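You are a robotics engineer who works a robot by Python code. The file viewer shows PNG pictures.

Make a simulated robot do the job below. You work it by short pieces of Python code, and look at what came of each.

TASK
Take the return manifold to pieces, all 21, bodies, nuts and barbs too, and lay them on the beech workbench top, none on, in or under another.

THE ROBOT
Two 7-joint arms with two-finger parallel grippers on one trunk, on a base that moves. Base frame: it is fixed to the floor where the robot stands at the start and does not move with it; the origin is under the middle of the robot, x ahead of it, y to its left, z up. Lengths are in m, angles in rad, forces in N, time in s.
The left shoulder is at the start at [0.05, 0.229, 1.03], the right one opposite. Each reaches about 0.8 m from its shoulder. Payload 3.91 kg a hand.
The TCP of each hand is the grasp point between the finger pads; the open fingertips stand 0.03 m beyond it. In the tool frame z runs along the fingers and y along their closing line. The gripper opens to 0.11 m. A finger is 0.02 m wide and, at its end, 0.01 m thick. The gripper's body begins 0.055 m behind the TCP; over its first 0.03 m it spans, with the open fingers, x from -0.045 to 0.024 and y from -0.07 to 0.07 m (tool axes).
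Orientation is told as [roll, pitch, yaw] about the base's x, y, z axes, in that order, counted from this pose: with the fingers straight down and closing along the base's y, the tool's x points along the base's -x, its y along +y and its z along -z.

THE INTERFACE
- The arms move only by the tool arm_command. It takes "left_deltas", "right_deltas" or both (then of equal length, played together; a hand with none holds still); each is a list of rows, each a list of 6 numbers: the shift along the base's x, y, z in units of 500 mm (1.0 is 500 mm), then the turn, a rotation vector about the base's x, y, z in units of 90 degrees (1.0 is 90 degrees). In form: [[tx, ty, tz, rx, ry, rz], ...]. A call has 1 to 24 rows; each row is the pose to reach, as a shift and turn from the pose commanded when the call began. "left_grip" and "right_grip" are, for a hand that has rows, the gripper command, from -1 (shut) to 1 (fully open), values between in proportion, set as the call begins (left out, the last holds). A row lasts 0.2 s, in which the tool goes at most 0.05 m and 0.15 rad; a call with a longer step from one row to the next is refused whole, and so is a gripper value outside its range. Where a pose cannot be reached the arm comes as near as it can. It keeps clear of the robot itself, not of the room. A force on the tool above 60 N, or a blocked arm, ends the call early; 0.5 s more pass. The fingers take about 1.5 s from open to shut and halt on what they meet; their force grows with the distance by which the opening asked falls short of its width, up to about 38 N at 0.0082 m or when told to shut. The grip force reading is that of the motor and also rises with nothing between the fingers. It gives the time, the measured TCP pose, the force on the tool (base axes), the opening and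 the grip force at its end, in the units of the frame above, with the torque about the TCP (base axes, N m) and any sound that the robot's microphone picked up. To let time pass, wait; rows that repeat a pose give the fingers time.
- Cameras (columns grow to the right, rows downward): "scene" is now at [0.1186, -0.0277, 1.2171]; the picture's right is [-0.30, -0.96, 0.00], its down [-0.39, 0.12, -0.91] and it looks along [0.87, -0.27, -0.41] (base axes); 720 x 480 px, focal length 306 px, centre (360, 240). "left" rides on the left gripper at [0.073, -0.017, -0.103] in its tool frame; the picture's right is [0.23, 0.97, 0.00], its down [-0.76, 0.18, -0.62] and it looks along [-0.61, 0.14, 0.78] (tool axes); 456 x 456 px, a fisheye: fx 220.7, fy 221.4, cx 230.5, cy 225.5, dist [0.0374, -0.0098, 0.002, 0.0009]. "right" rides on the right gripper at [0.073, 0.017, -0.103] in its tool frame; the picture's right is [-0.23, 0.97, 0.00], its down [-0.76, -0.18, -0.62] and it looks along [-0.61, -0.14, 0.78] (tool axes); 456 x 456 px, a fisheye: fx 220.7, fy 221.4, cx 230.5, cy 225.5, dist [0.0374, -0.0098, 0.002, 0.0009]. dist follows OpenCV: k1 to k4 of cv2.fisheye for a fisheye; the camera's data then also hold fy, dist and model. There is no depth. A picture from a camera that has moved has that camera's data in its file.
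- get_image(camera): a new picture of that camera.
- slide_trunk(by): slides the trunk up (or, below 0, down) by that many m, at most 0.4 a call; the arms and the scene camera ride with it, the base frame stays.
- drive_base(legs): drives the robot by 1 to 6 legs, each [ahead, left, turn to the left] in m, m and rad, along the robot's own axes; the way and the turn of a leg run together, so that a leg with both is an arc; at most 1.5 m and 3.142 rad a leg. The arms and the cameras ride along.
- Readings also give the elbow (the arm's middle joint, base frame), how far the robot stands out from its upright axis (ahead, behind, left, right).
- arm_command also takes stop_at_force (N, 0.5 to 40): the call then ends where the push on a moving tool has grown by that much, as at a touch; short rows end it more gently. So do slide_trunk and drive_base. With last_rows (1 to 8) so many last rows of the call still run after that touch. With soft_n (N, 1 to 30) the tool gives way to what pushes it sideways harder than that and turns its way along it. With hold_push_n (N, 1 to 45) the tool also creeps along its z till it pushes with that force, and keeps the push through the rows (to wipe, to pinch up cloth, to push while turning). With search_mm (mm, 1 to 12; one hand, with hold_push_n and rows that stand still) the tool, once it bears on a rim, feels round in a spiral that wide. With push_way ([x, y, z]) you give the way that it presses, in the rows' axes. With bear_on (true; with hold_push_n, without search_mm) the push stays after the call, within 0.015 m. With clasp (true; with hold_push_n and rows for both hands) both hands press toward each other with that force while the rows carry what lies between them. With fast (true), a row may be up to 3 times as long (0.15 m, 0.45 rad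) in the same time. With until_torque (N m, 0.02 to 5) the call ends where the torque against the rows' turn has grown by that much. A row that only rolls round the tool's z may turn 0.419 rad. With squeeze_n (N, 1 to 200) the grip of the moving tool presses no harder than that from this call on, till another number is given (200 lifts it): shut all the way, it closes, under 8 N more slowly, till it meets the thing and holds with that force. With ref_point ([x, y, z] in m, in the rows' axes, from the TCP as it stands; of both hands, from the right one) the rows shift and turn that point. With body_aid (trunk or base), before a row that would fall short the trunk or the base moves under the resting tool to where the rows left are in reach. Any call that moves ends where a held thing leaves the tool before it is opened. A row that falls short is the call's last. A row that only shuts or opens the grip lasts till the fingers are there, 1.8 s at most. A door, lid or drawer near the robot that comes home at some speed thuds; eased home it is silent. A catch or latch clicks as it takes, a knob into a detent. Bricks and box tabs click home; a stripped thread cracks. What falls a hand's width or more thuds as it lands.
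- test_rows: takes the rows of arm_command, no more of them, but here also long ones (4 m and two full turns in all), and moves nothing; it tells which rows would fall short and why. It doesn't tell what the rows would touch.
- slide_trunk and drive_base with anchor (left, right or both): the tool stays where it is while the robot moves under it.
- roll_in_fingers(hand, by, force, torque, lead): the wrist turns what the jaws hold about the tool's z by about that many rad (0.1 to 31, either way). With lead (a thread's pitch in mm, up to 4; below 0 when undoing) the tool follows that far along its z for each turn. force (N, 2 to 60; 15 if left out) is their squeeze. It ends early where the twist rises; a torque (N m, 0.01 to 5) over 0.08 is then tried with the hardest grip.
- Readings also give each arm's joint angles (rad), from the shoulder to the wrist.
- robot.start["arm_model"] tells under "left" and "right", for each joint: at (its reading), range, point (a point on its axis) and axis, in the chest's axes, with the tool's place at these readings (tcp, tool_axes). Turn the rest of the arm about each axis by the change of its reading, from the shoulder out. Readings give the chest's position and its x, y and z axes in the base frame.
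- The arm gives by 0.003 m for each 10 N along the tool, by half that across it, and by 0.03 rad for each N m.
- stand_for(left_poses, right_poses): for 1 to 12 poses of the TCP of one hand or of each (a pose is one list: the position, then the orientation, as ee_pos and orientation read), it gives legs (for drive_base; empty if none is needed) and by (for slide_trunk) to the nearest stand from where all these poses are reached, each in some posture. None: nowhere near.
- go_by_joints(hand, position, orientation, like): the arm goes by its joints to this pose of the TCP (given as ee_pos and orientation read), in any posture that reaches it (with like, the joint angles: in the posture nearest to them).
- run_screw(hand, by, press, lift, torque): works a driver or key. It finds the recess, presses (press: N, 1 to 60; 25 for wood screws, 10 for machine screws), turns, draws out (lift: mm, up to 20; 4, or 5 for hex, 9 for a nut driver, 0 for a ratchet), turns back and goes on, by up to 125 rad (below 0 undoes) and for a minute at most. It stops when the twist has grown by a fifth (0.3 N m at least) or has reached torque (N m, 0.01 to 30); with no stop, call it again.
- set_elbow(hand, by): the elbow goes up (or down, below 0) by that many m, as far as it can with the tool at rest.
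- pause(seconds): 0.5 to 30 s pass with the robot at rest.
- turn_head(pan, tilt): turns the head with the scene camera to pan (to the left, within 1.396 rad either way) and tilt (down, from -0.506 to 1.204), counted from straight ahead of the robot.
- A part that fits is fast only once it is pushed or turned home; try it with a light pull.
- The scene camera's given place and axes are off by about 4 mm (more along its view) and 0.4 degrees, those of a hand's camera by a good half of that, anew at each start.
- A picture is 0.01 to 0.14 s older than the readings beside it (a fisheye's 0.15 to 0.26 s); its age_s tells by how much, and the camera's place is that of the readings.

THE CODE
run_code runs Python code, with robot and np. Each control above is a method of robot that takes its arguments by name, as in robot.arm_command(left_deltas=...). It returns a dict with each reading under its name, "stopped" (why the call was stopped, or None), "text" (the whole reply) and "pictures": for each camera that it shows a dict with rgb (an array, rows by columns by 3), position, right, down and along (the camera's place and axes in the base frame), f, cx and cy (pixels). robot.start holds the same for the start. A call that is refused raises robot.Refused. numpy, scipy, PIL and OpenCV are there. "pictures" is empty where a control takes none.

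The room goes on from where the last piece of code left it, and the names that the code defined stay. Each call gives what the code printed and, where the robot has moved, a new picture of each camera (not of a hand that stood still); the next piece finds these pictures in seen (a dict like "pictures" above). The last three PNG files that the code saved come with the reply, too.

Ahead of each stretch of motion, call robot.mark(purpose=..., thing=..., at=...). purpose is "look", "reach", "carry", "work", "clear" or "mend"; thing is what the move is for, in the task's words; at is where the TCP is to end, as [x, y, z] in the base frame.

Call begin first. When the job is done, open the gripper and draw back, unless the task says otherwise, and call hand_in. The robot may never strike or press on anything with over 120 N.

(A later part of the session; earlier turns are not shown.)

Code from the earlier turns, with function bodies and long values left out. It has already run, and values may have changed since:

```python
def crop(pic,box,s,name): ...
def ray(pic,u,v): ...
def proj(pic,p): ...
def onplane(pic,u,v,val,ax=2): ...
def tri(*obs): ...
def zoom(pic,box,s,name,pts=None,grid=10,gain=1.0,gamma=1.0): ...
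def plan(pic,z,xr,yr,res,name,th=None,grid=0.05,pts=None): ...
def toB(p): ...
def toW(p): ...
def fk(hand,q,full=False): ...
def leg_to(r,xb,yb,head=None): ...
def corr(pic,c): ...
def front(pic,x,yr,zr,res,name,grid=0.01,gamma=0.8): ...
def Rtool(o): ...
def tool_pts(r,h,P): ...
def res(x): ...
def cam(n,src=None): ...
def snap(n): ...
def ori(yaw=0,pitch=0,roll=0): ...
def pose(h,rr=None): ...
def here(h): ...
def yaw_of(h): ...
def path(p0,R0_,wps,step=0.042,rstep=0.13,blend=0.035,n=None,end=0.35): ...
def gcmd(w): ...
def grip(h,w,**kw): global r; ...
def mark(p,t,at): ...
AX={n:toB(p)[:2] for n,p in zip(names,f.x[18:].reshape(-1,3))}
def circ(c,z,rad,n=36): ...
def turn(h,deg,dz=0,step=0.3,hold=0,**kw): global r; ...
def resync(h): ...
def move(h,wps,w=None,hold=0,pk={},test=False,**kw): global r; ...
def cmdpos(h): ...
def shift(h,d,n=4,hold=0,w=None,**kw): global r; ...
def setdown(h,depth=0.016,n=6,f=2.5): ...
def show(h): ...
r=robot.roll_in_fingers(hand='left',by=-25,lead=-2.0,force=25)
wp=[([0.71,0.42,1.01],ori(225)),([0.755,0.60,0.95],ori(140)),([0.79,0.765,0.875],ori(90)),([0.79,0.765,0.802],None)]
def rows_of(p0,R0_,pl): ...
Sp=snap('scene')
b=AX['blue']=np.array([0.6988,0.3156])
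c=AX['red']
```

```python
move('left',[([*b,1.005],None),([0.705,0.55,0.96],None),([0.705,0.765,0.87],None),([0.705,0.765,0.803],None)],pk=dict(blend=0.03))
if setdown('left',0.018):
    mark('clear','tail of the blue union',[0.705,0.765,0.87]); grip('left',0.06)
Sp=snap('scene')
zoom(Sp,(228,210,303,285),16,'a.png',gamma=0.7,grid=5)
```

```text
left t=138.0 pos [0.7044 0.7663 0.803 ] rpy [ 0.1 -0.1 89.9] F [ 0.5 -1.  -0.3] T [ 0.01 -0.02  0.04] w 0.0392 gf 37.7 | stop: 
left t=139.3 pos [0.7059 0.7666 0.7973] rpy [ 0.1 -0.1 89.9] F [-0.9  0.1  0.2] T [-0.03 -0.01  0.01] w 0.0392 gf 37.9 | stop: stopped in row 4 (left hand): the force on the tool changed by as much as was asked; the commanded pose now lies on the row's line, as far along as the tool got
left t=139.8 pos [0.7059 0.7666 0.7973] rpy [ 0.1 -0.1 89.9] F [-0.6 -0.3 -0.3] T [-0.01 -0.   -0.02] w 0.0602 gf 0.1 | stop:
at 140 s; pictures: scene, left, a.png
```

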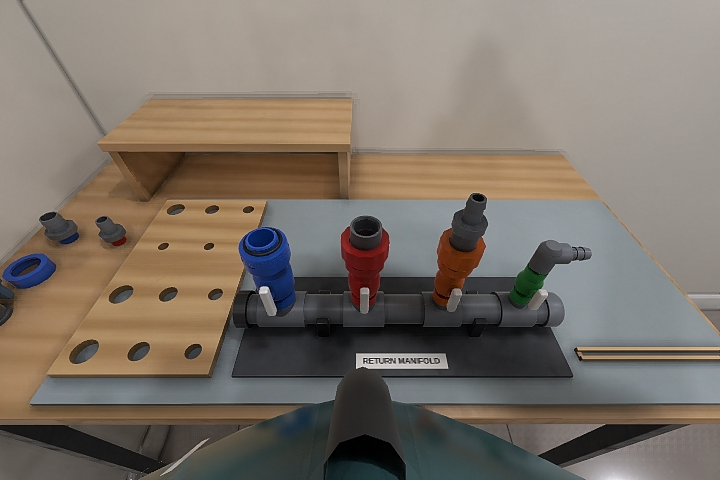

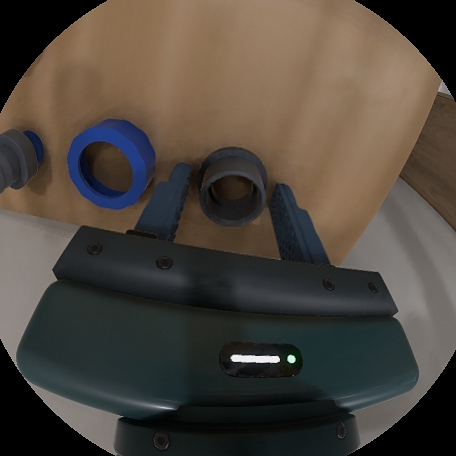

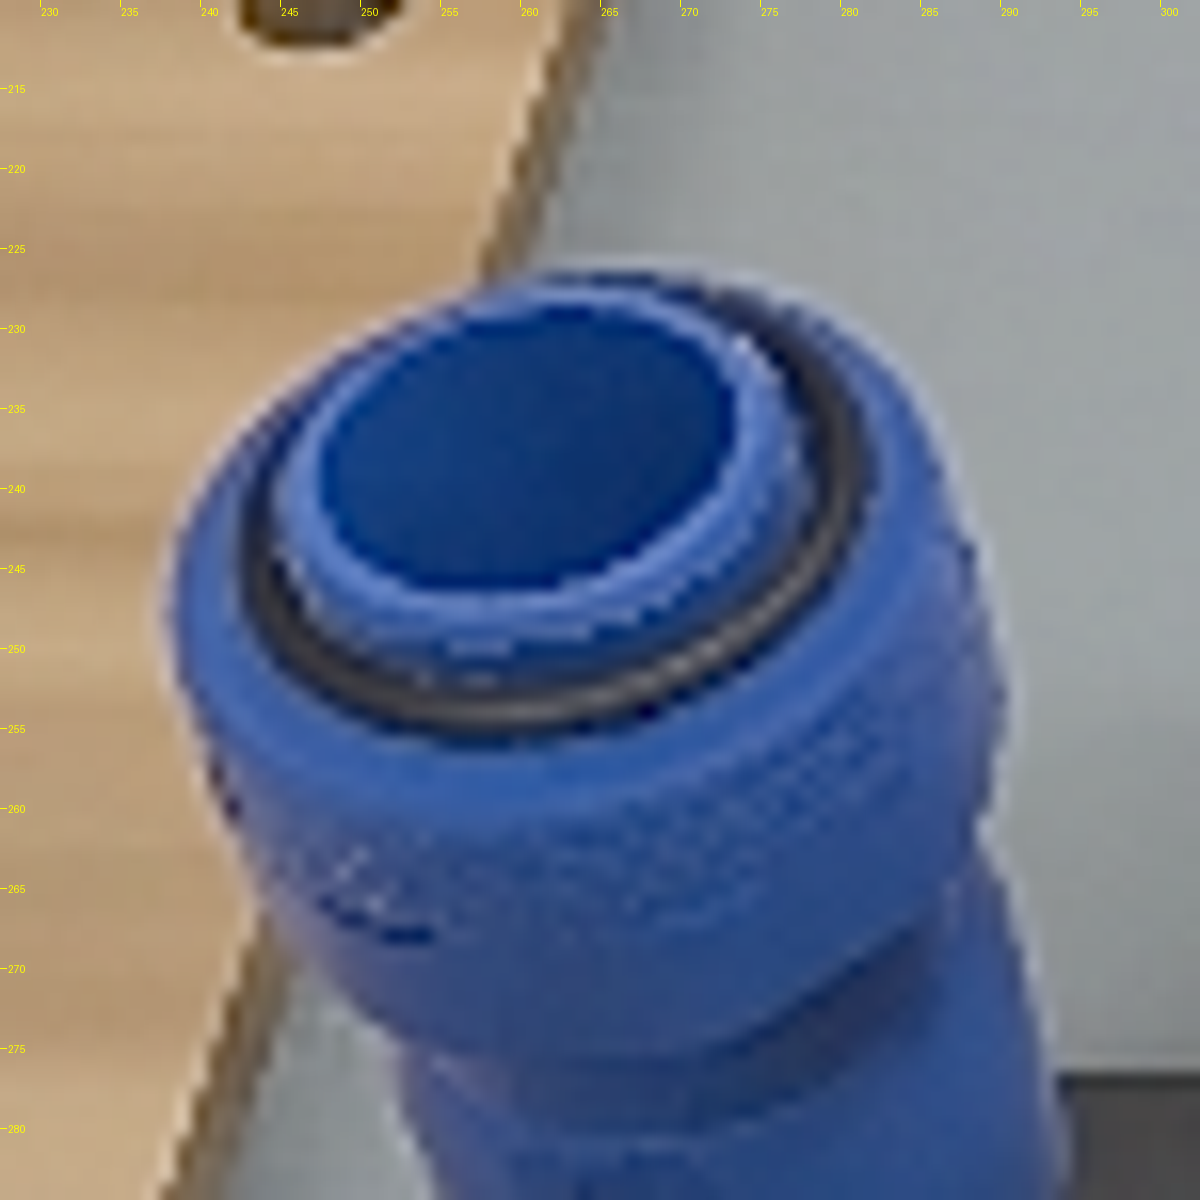

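```python
from scipy.ndimage import map_coordinates, gaussian_filter
mark('reach','O-ring of the blue union',[*b,0.967])
move('left',[([0.705,0.765,0.87],ori(90)),([0.70,0.42,1.0],None),([*b,1.0],None),([*b,0.974],None)],w=None,pk=dict(blend=0.022))
Lp=snap('left')
zoom(Lp,(165,125,300,240),9,'a.png',gamma=0.7,pts=[circ(b,0.936,0.025),circ(b,0.9375,0.0198),circ(b,0.943,0.0135)])
```

```text
left t=143.3 pos [0.7    0.3155 0.9734] rpy [-0.2 -0.2 90.3] F [-1.1  1.3  0.4] T [ 0.02 -0.01 -0.01] w 0.0602 gf 0.1 | stop:
at 143 s; pictures: scene, left, a.png
```

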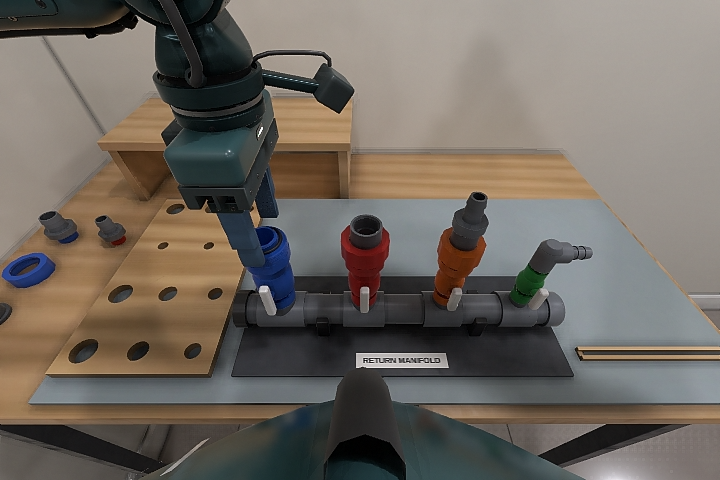

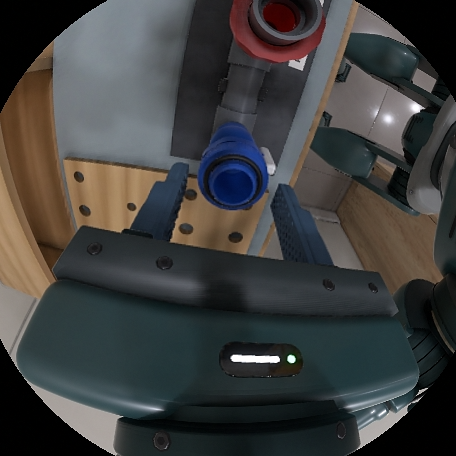

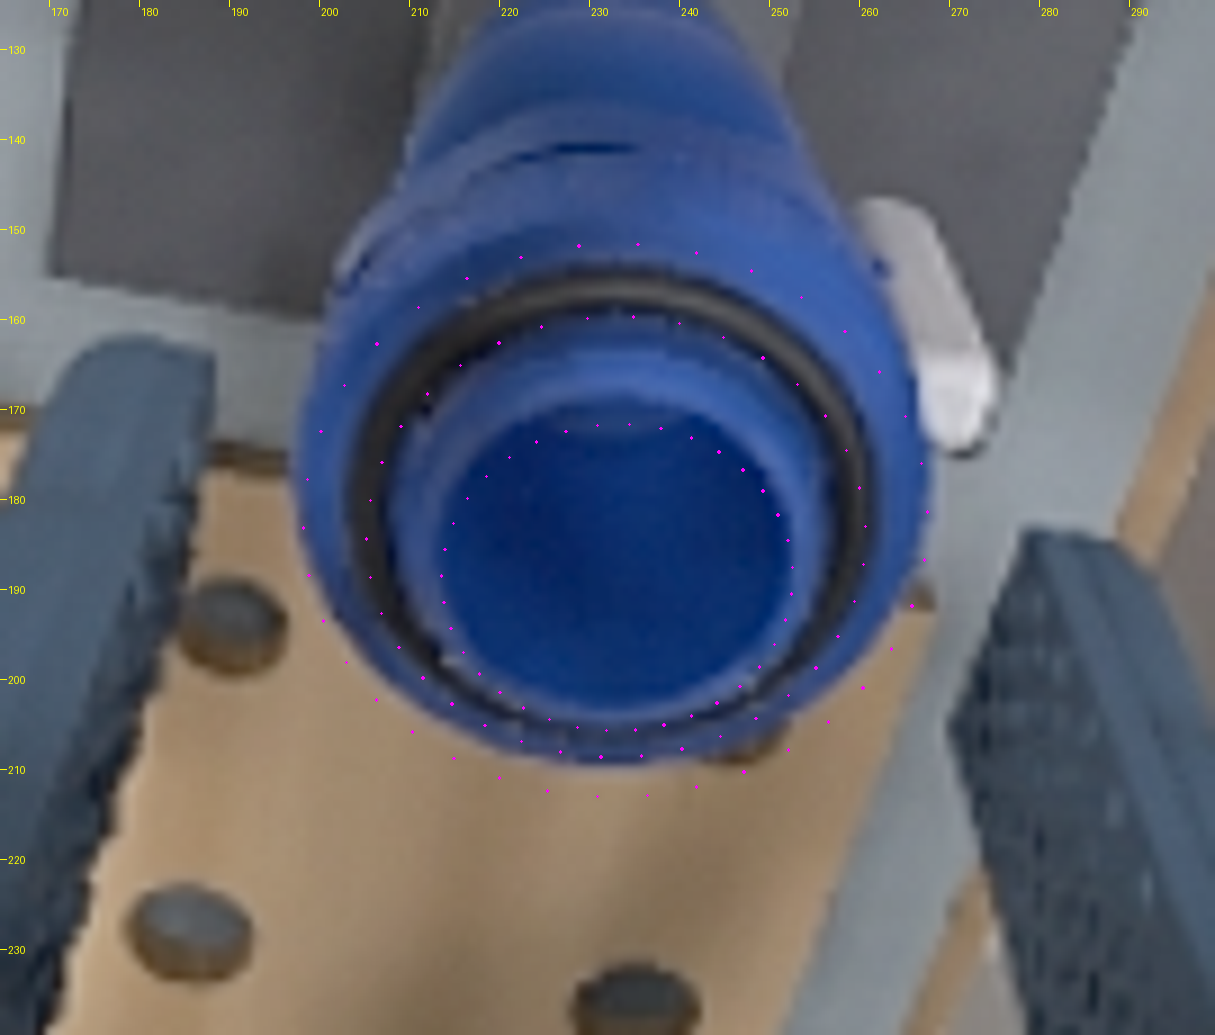

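```python
def samp(pic,uv,ch=None):
    a=pic['rgb'].astype(float); a=a.max(2) if ch is None else a[...,ch]
    return map_coordinates(a,[uv[:,1],uv[:,0]],order=1)
def ringfit(pics,c,z,rad,ch=None,fix=None):
    from scipy.optimize import minimize
    def cost(x):
        s=0
        for pic in pics:
            P=circ(x[:2],x[2],x[3],120); cp=toB(pic['position'])[:2]-x[:2]; cp/=np.linalg.norm(cp)
            t=np.linspace(0,2*np.pi,120,endpoint=False); m=(np.cos(t)*cp[0]+np.sin(t)*cp[1])>-0.55
            s+=samp(pic,proj(pic,P[m]),ch).mean()
        return s
    best=None
    for dx in(-.0015,0,.0015):
      for dy in(-.0015,0,.0015):
        for dz in (-.003,0,.003):
            x0=np.array([c[0]+dx,c[1]+dy,z+dz,rad])
            o=minimize(cost,x0,method='Nelder-Mead',options=dict(initial_simplex=np.vstack([x0,x0+np.eye(4)*0.001]),xatol=1e-5,fatol=1e-3))
            if best is None or o.fun<best.fun: best=o
    return best.x,best.fun
x,fv=ringfit([Sp,Lp],b,0.936,0.0193,ch=2); print(x,fv)
zoom(Lp,(165,125,300,240),7,'a.png',gamma=0.7,pts=[circ(x[:2],x[2],x[3])])
zoom(Sp,(228,210,303,285),10,'b.png',gamma=0.7,pts=[circ(x[:2],x[2],x[3])])
print(cmdpos('left'),here('left'))
```

```text
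[0.6994 0.3155 0.9364 0.0194] 80.2323855726266
[0.6988 0.3156 0.974 ] [0.7    0.3155 0.9734]
at 143 s; pictures: a.png, b.png
```

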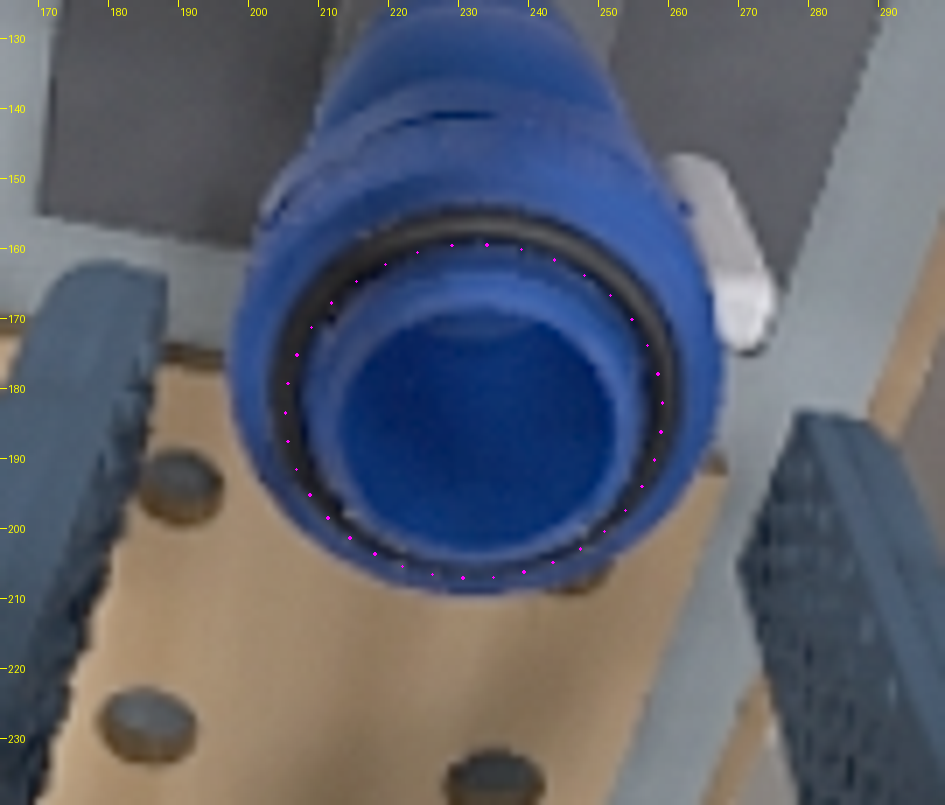

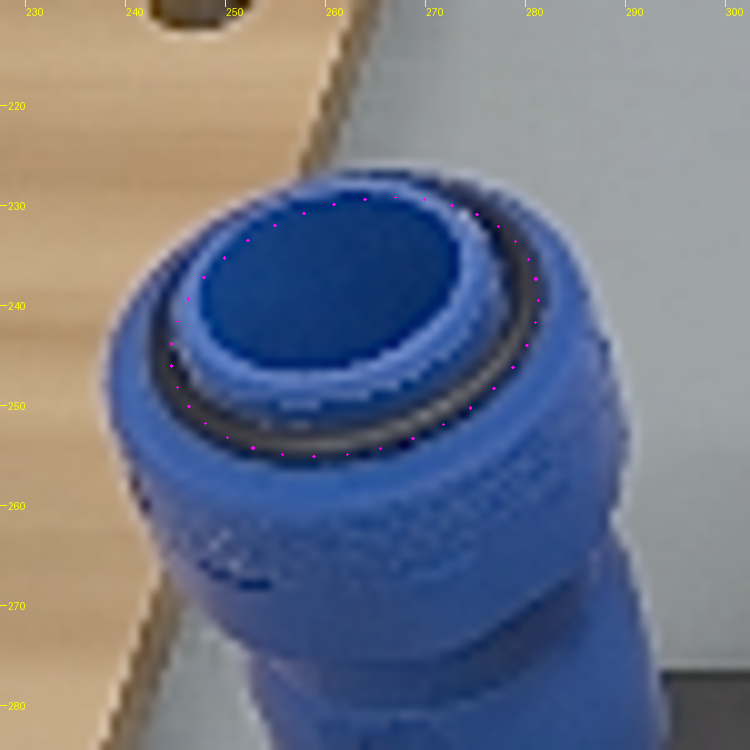

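```python
Lq=snap('left'); print(Lq['age_s'],toB(Lq['position']),toB(Lp['position']),np.abs(Lq['rgb'].astype(float)-Lp['rgb']).mean())
zoom(Lq,(165,125,300,240),7,'a.png',gamma=0.7,pts=[circ(x[:2],x[2],x[3])])
print(ringfit([Lq],b,0.936,0.0193,ch=2))
```

```text
0.235 [0.7185 0.2431 1.0768] [0.7185 0.2431 1.0768] 2.4328014389042782
(array([0.699 , 0.3165, 0.9325, 0.0196]), np.float64(23.339312457926486))
at 143 s; pictures: a.png
```

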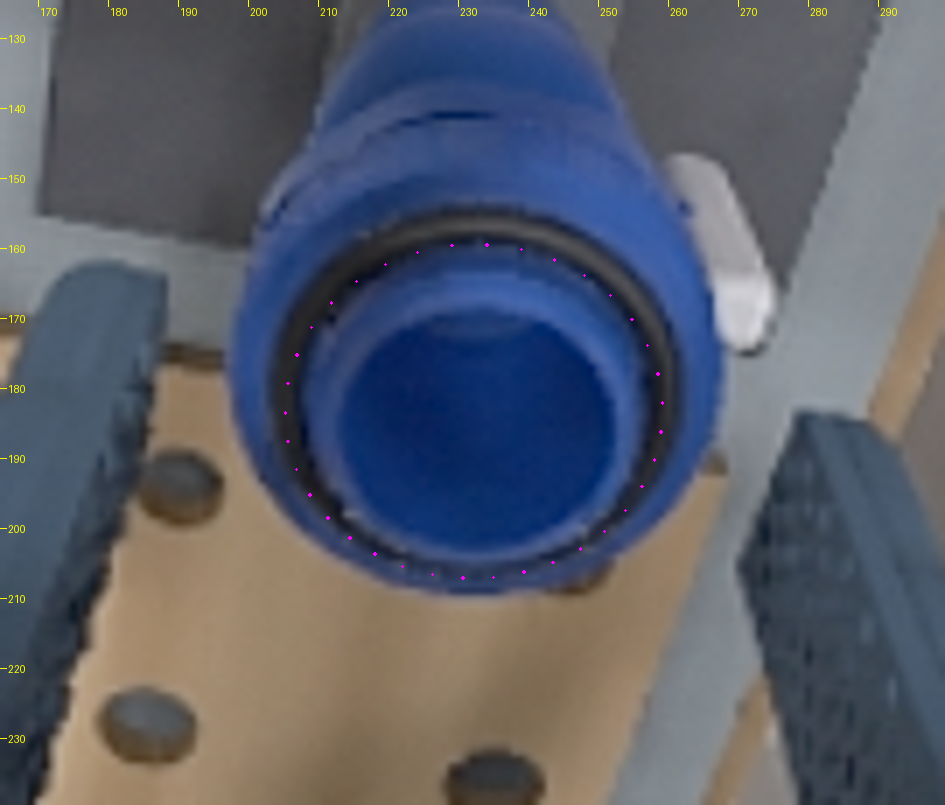

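```python
shift('left',[-0.0007,0,-0.003],n=3,w=0.046)
shift('left',[0,0,-0.012],n=8,stop_at_force=2.0)
Lq=snap('left'); zoom(Lq,(165,125,300,240),9,'a.png',gamma=0.7)
zoom(snap('scene'),(215,200,310,295),10,'b.png',gamma=0.7)
```

```text
left t=144.0 pos [0.6975 0.3154 0.9708] rpy [-0.2 -0.2 90.1] F [-0.1  0.2 -0.9] T [-0.    0.01  0.03] w 0.0459 gf 0.1 | stop: 
left t=145.3 pos [0.6973 0.3151 0.9675] rpy [-0.2 -0.2 90.1] F [-0.2  0.3  0.5] T [0.02 0.04 0.01] w 0.0459 gf 0.0 | stop: stopped in row 4 (left hand): the force on the tool changed by as much as was asked; the commanded pose now lies on the row's line, as far along as the tool got
at 145 s; pictures: scene, left, a.png, b.png
```

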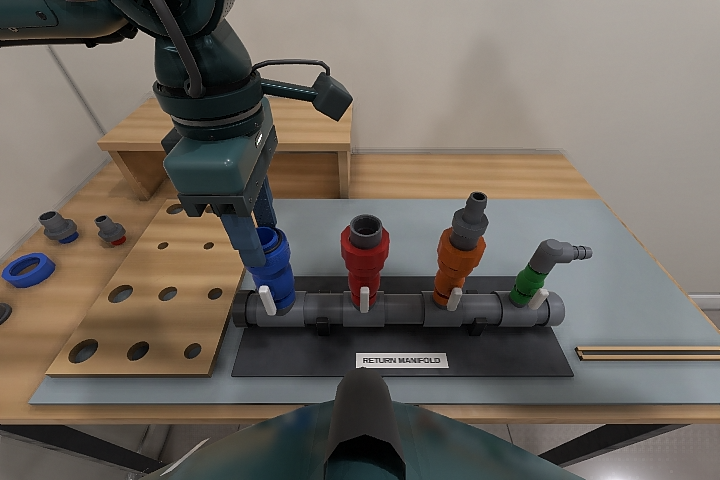

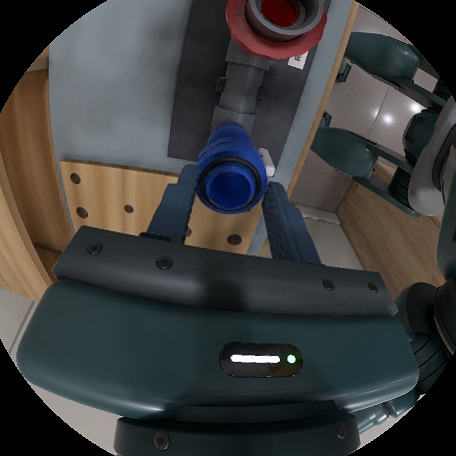

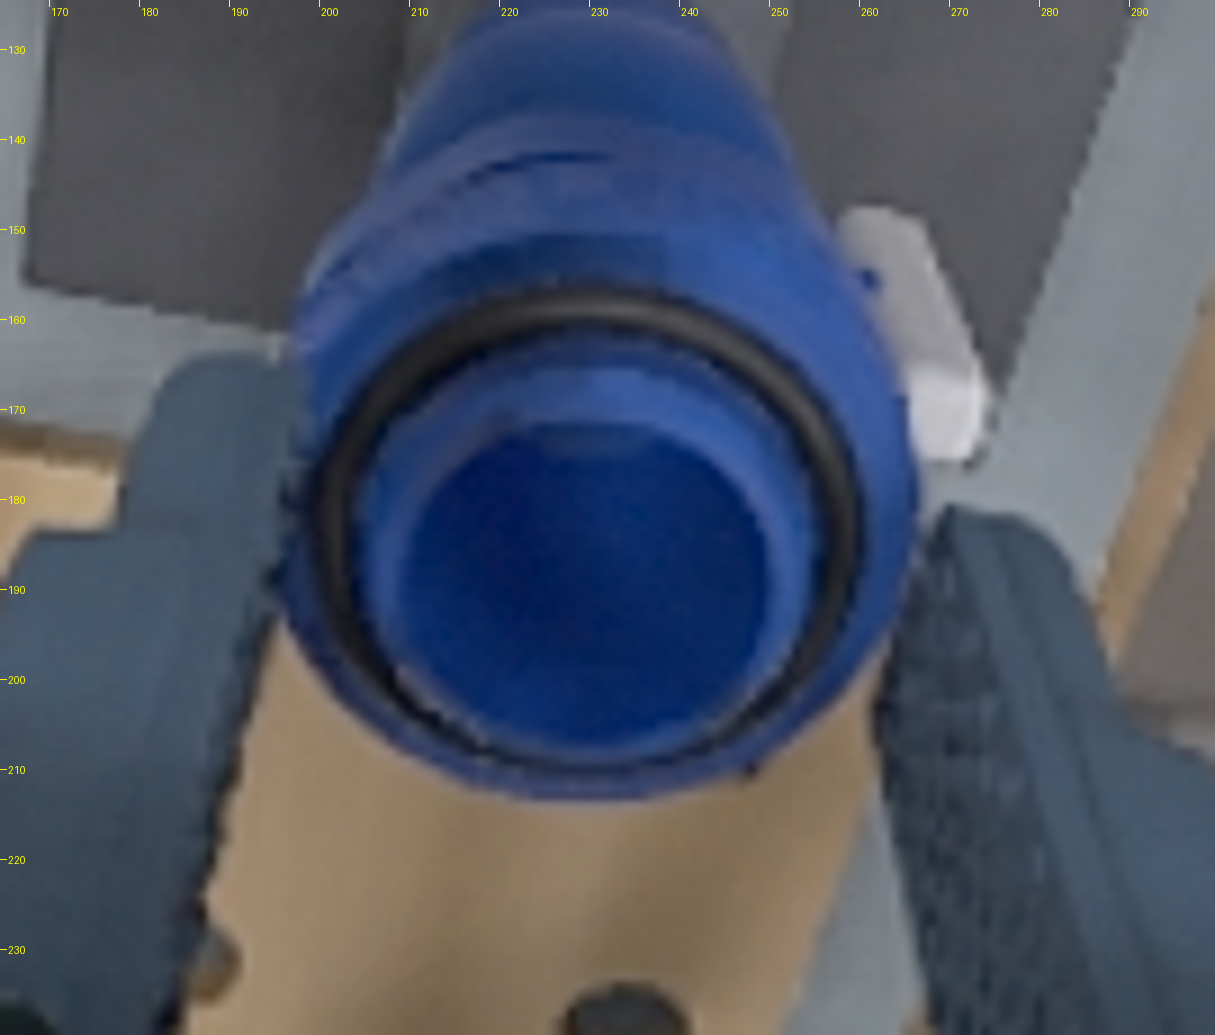

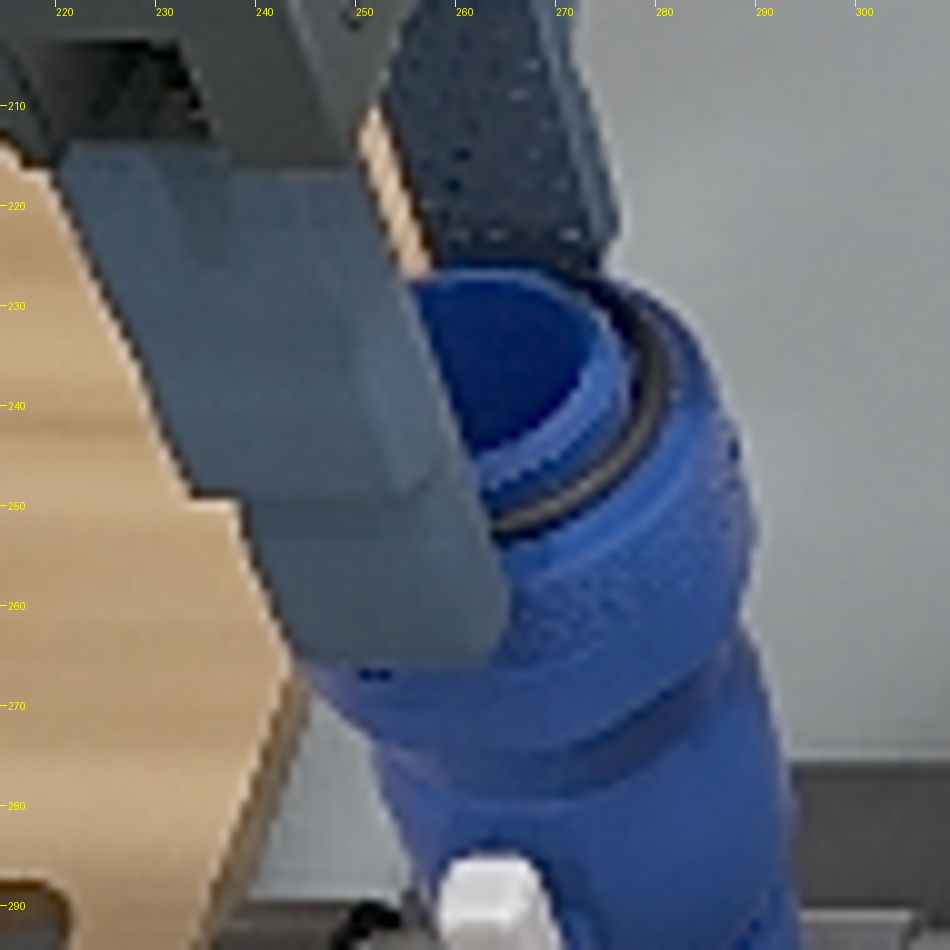

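```python
mark('work','O-ring of the blue union',[*b,0.98])
shift('left',[0.001,0,0],n=1,hold=4,w=0.0,squeeze_n=12)
Lq=snap('left'); zoom(Lq,(165,125,300,240),7,'a.png',gamma=0.7)
```

```text
left t=146.3 pos [0.6974 0.3158 0.9687] rpy [-0.2 -0.2 90.3] F [ 0.1  0.  -0.9] T [-0.    0.01 -0.01] w 0.0408 gf 10.3 | stop:
at 146 s; pictures: scene, left, a.png
```

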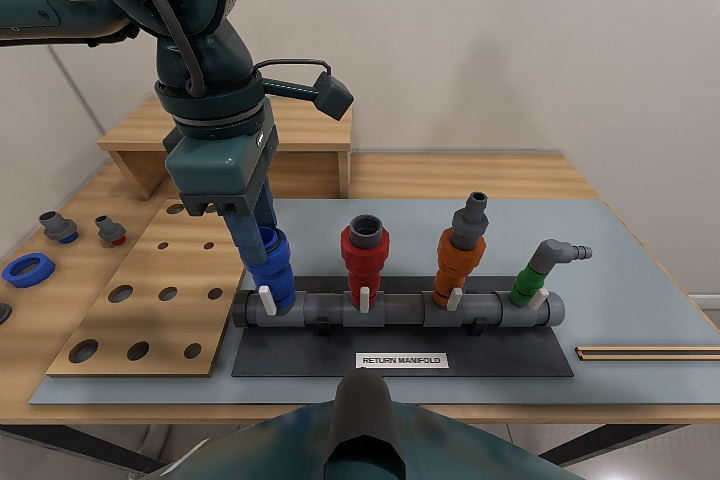

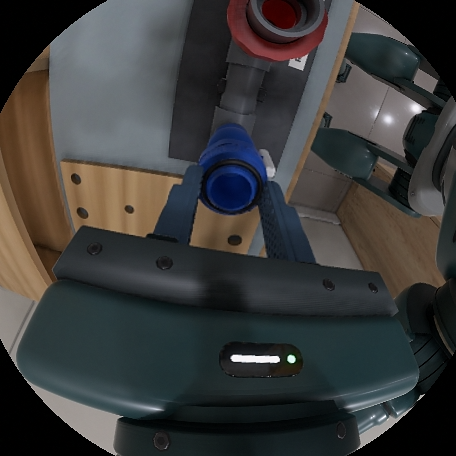

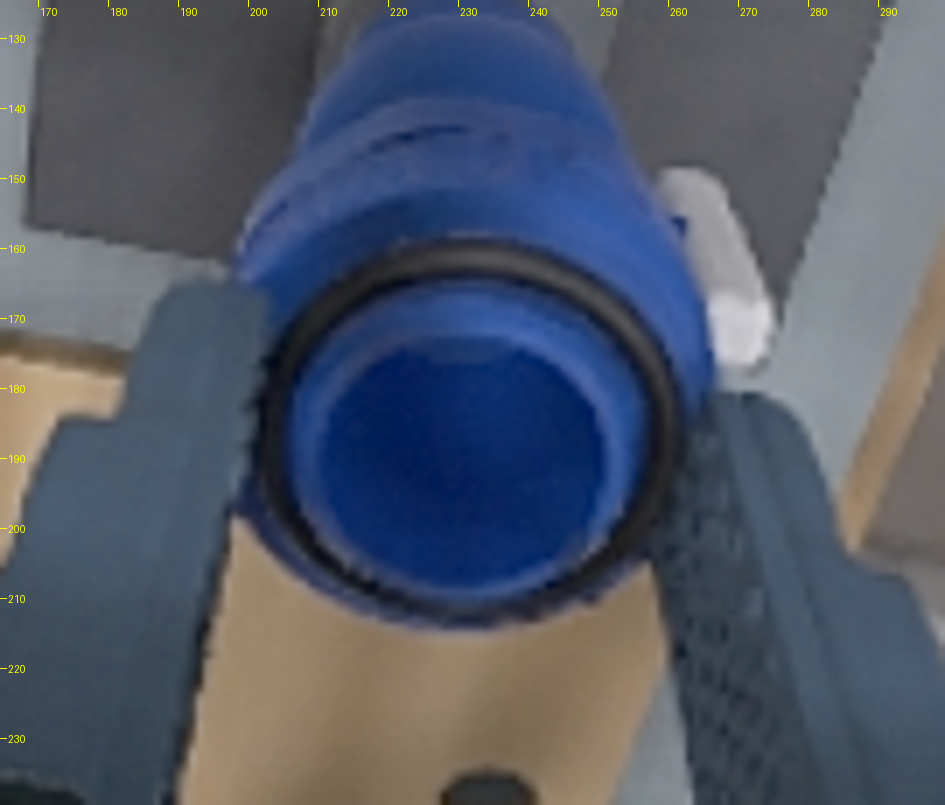

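```python
mark('carry','O-ring of the blue union',[0.832,0.712,0.788])
shift('left',[0,0,0.016],n=5)
Lq=snap('left'); zoom(Lq,(165,125,300,240),7,'a.png',gamma=0.7)
zoom(snap('scene'),(215,190,310,285),9,'b.png',gamma=0.7)
```

```text
left t=147.8 pos [0.6994 0.3155 0.9858] rpy [-0.2 -0.2 90.3] F [-0.4 -0.6  0.4] T [ 0.   -0.01  0.02] w 0.0408 gf 10.1 | stop:
at 148 s; pictures: scene, left, a.png, b.png
```

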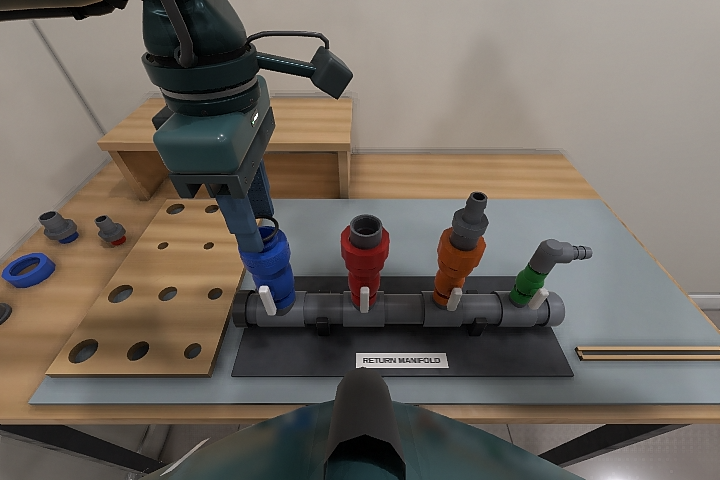

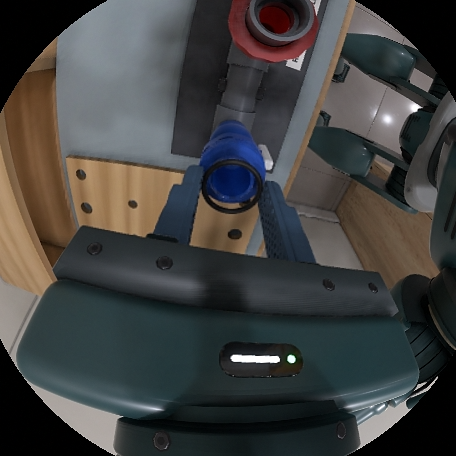

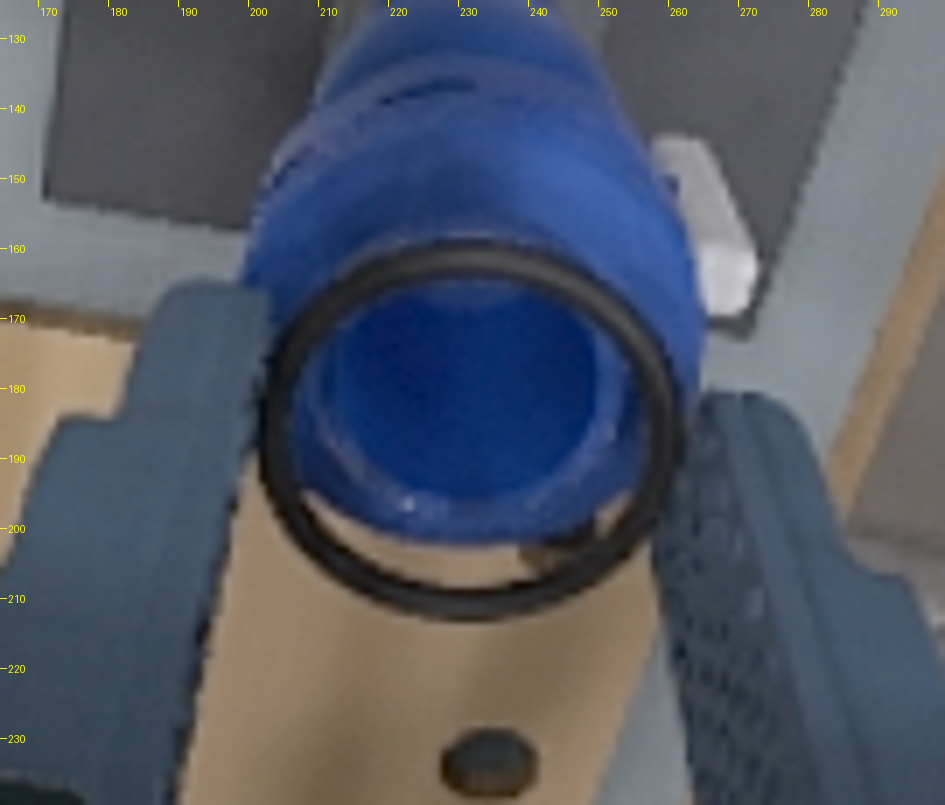

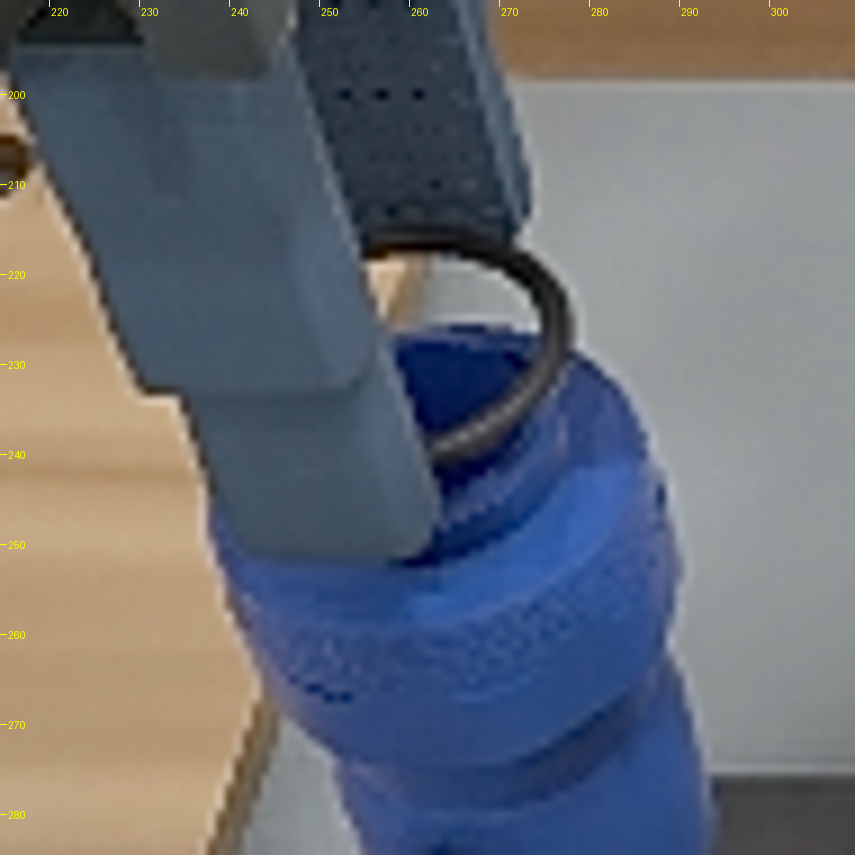

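```python
def rp(): # base sway check
    return toB([*r['robot x, y, heading'][:2],0])
move('left',[([*b,0.995],None),([0.765,0.52,0.96],None),([0.830,0.712,0.88],None),([0.830,0.712,0.794],None)],pk=dict(blend=0.025))
if setdown('left',0.016,f=2.0):
    mark('clear','O-ring of the blue union',[0.83,0.712,0.88]); grip('left',0.051)
zoom(snap('left'),(60,60,400,260),4,'a.png',gamma=0.7)
```

```text
left t=150.9 pos [0.8307 0.712  0.7947] rpy [-0.2 -0.2 90.3] F [ 0.8 -0.4  0.1] T [ 0.04 -0.01  0.02] w 0.0408 gf 10.5 | stop: 
left t=152.2 pos [0.8304 0.7117 0.7905] rpy [-0.2 -0.2 90.3] F [-0.1 -0.9  0.1] T [-0.    0.01  0.01] w 0.0408 gf 10.5 | stop: stopped in row 4 (left hand): the force on the tool changed by as much as was asked; the commanded pose now lies on the row's line, as far along as the tool got
left t=152.8 pos [0.8304 0.7118 0.7905] rpy [-0.2 -0.2 90.3] F [0.1 0.3 1.6] T [-0.01 -0.01  0.03] w 0.0504 gf 0.2 | stop:
at 153 s; pictures: scene, left, a.png
```

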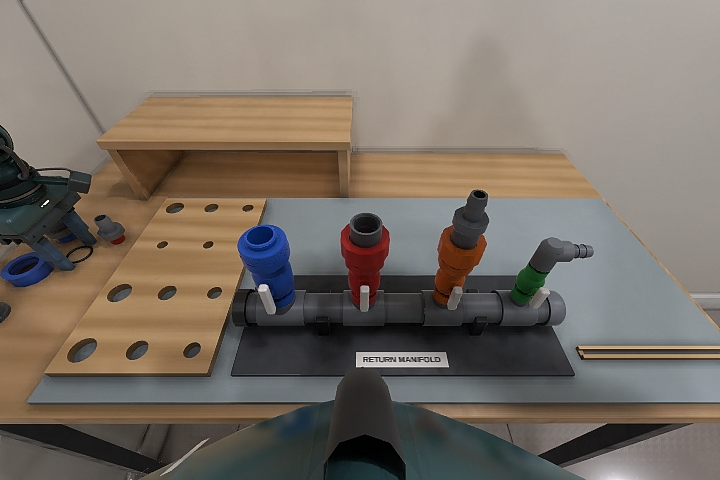

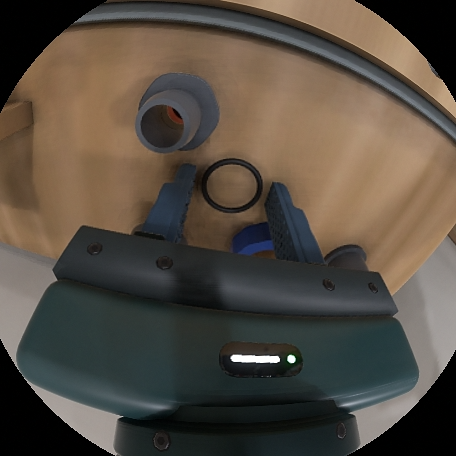

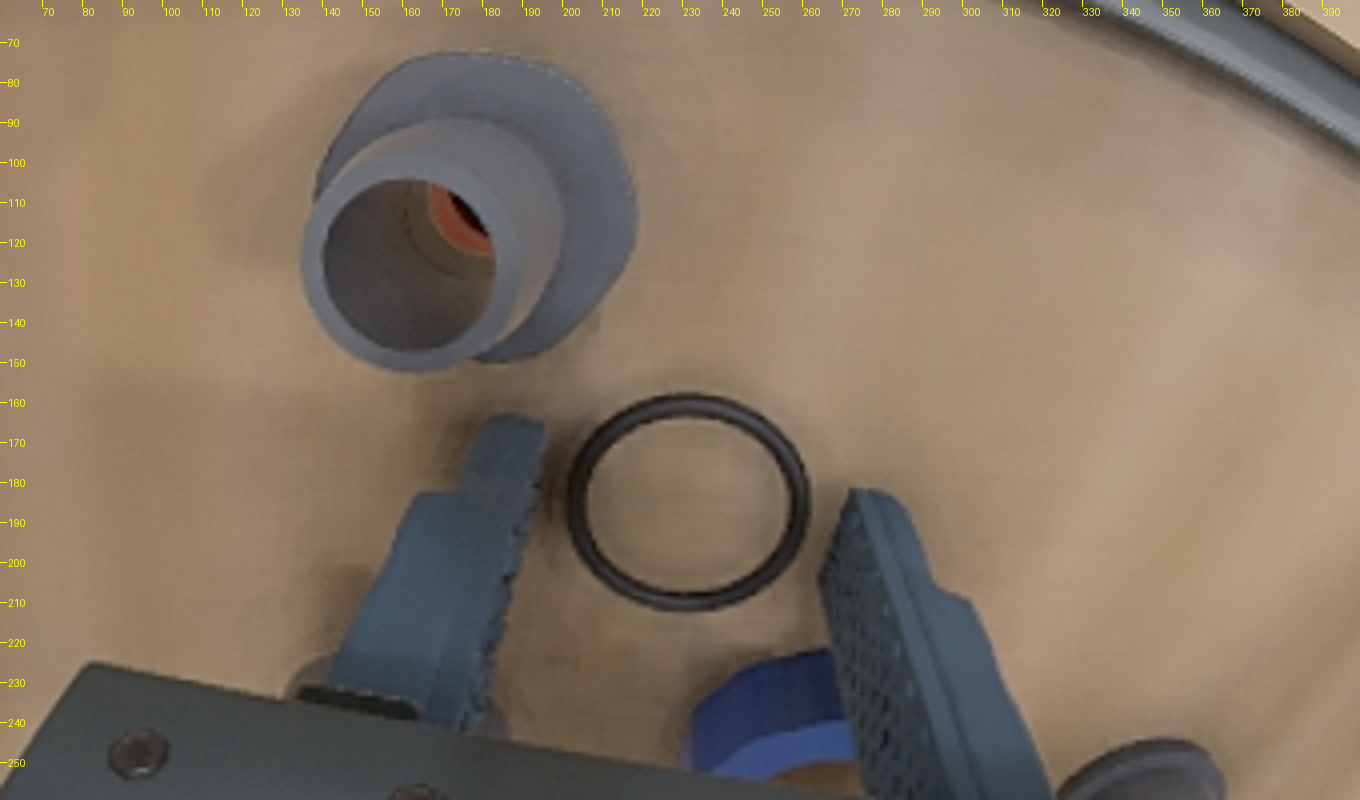

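```python
ZT=0.7605
zoom(snap('left'),(125,60,230,165),9,'a.png',gamma=0.6)
mark('reach','body of the blue union',[*b,0.945])
move('left',[([0.83,0.712,0.88],ori(90)),([0.72,0.42,0.995],None),([*b,0.995],None)],pk=dict(blend=0.025),test=True)
zoom(snap('scene'),(225,215,410,335),7,'b.png',gamma=0.7,pts=[circ(b,0.937,0.025),circ(b,0.923,0.027),circ(b,0.911,0.027),circ(b,0.897,0.021)])
```

```text
at 153 s; pictures: scene, a.png, b.png
```

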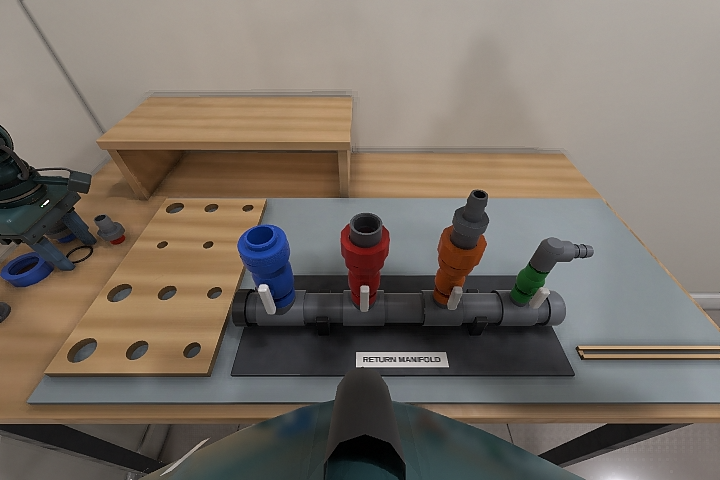

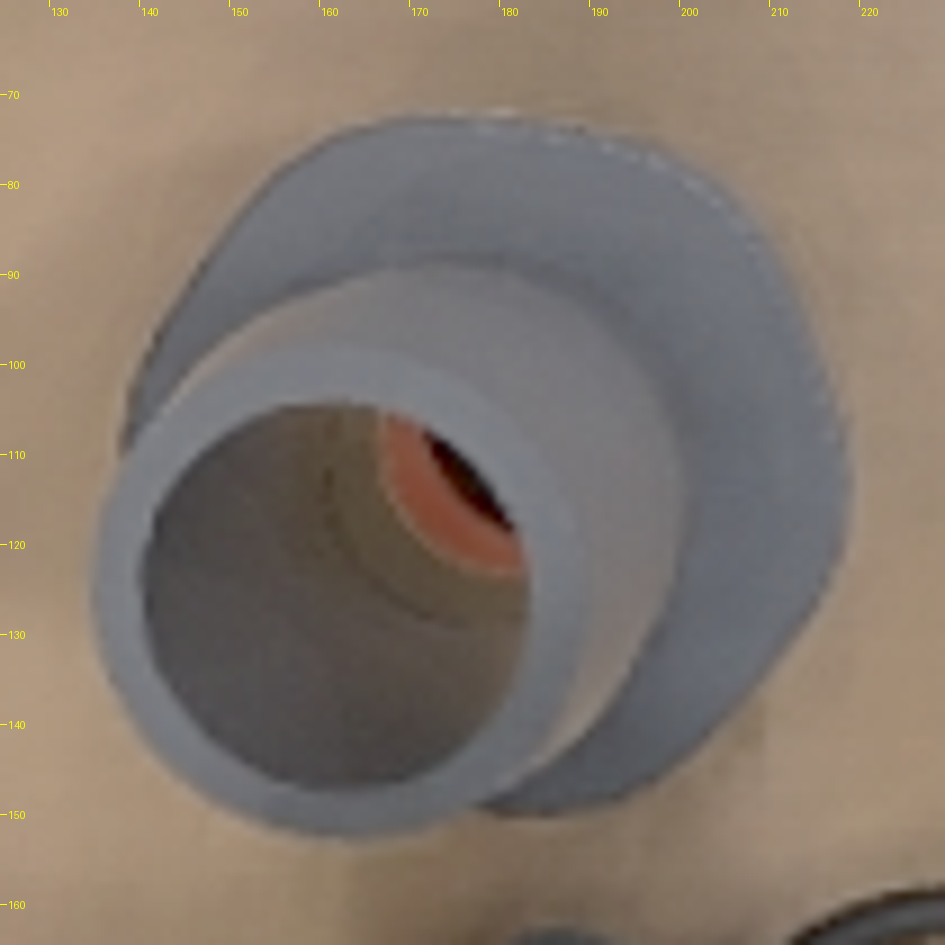

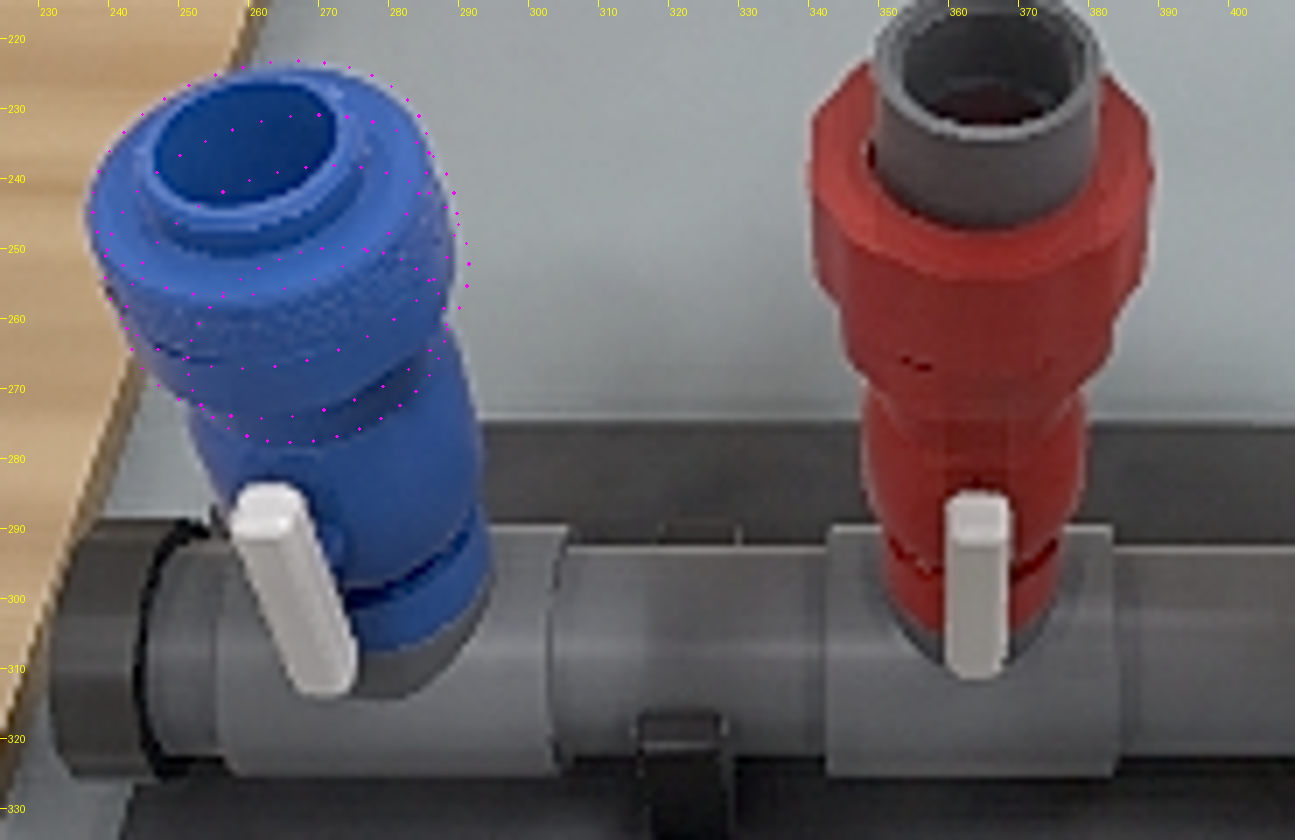

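```python
move('left',[([0.83,0.712,0.88],ori(90))],pk=dict(end=1.0),test=True)
p0=[([0.83,0.712,0.88],ori(90)),([0.72,0.42,0.995],None),([*b,0.995],None),([*b,0.945],None)]
move('left',p0,w=0.068,pk=dict(blend=0.022))
mark('work','body of the blue union',[*b,0.96])
grip('left',0.0,squeeze_n=200)
shift('left',[0,0,0.014],n=4,stop_at_force=22)
zoom(snap('scene'),(205,190,330,335),7,'b.png',gamma=0.7)
```

```text
left t=156.2 pos [0.6982 0.3142 0.9437] rpy [-0.2  0.4 90.1] F [0.  0.3 0.2] T [0.01 0.02 0.02] w 0.0674 gf 0.1 | stop: 
left t=157.2 pos [0.6981 0.314  0.943 ] rpy [-0.3  0.5 89.8] F [ 2.6 -0.6  0. ] T [ 0.   -0.02 -0.05] w 0.0519 gf 37.7 | stop: 
left t=158.4 pos [0.6991 0.3166 0.9584] rpy [-0.3  0.5 89.7] F [-0.5  1.1 -0.9] T [-0.03  0.   -0.01] w 0.0519 gf 37.6 | stop: 
   >> heard: pop
at 158 s; pictures: scene, left, b.png
```

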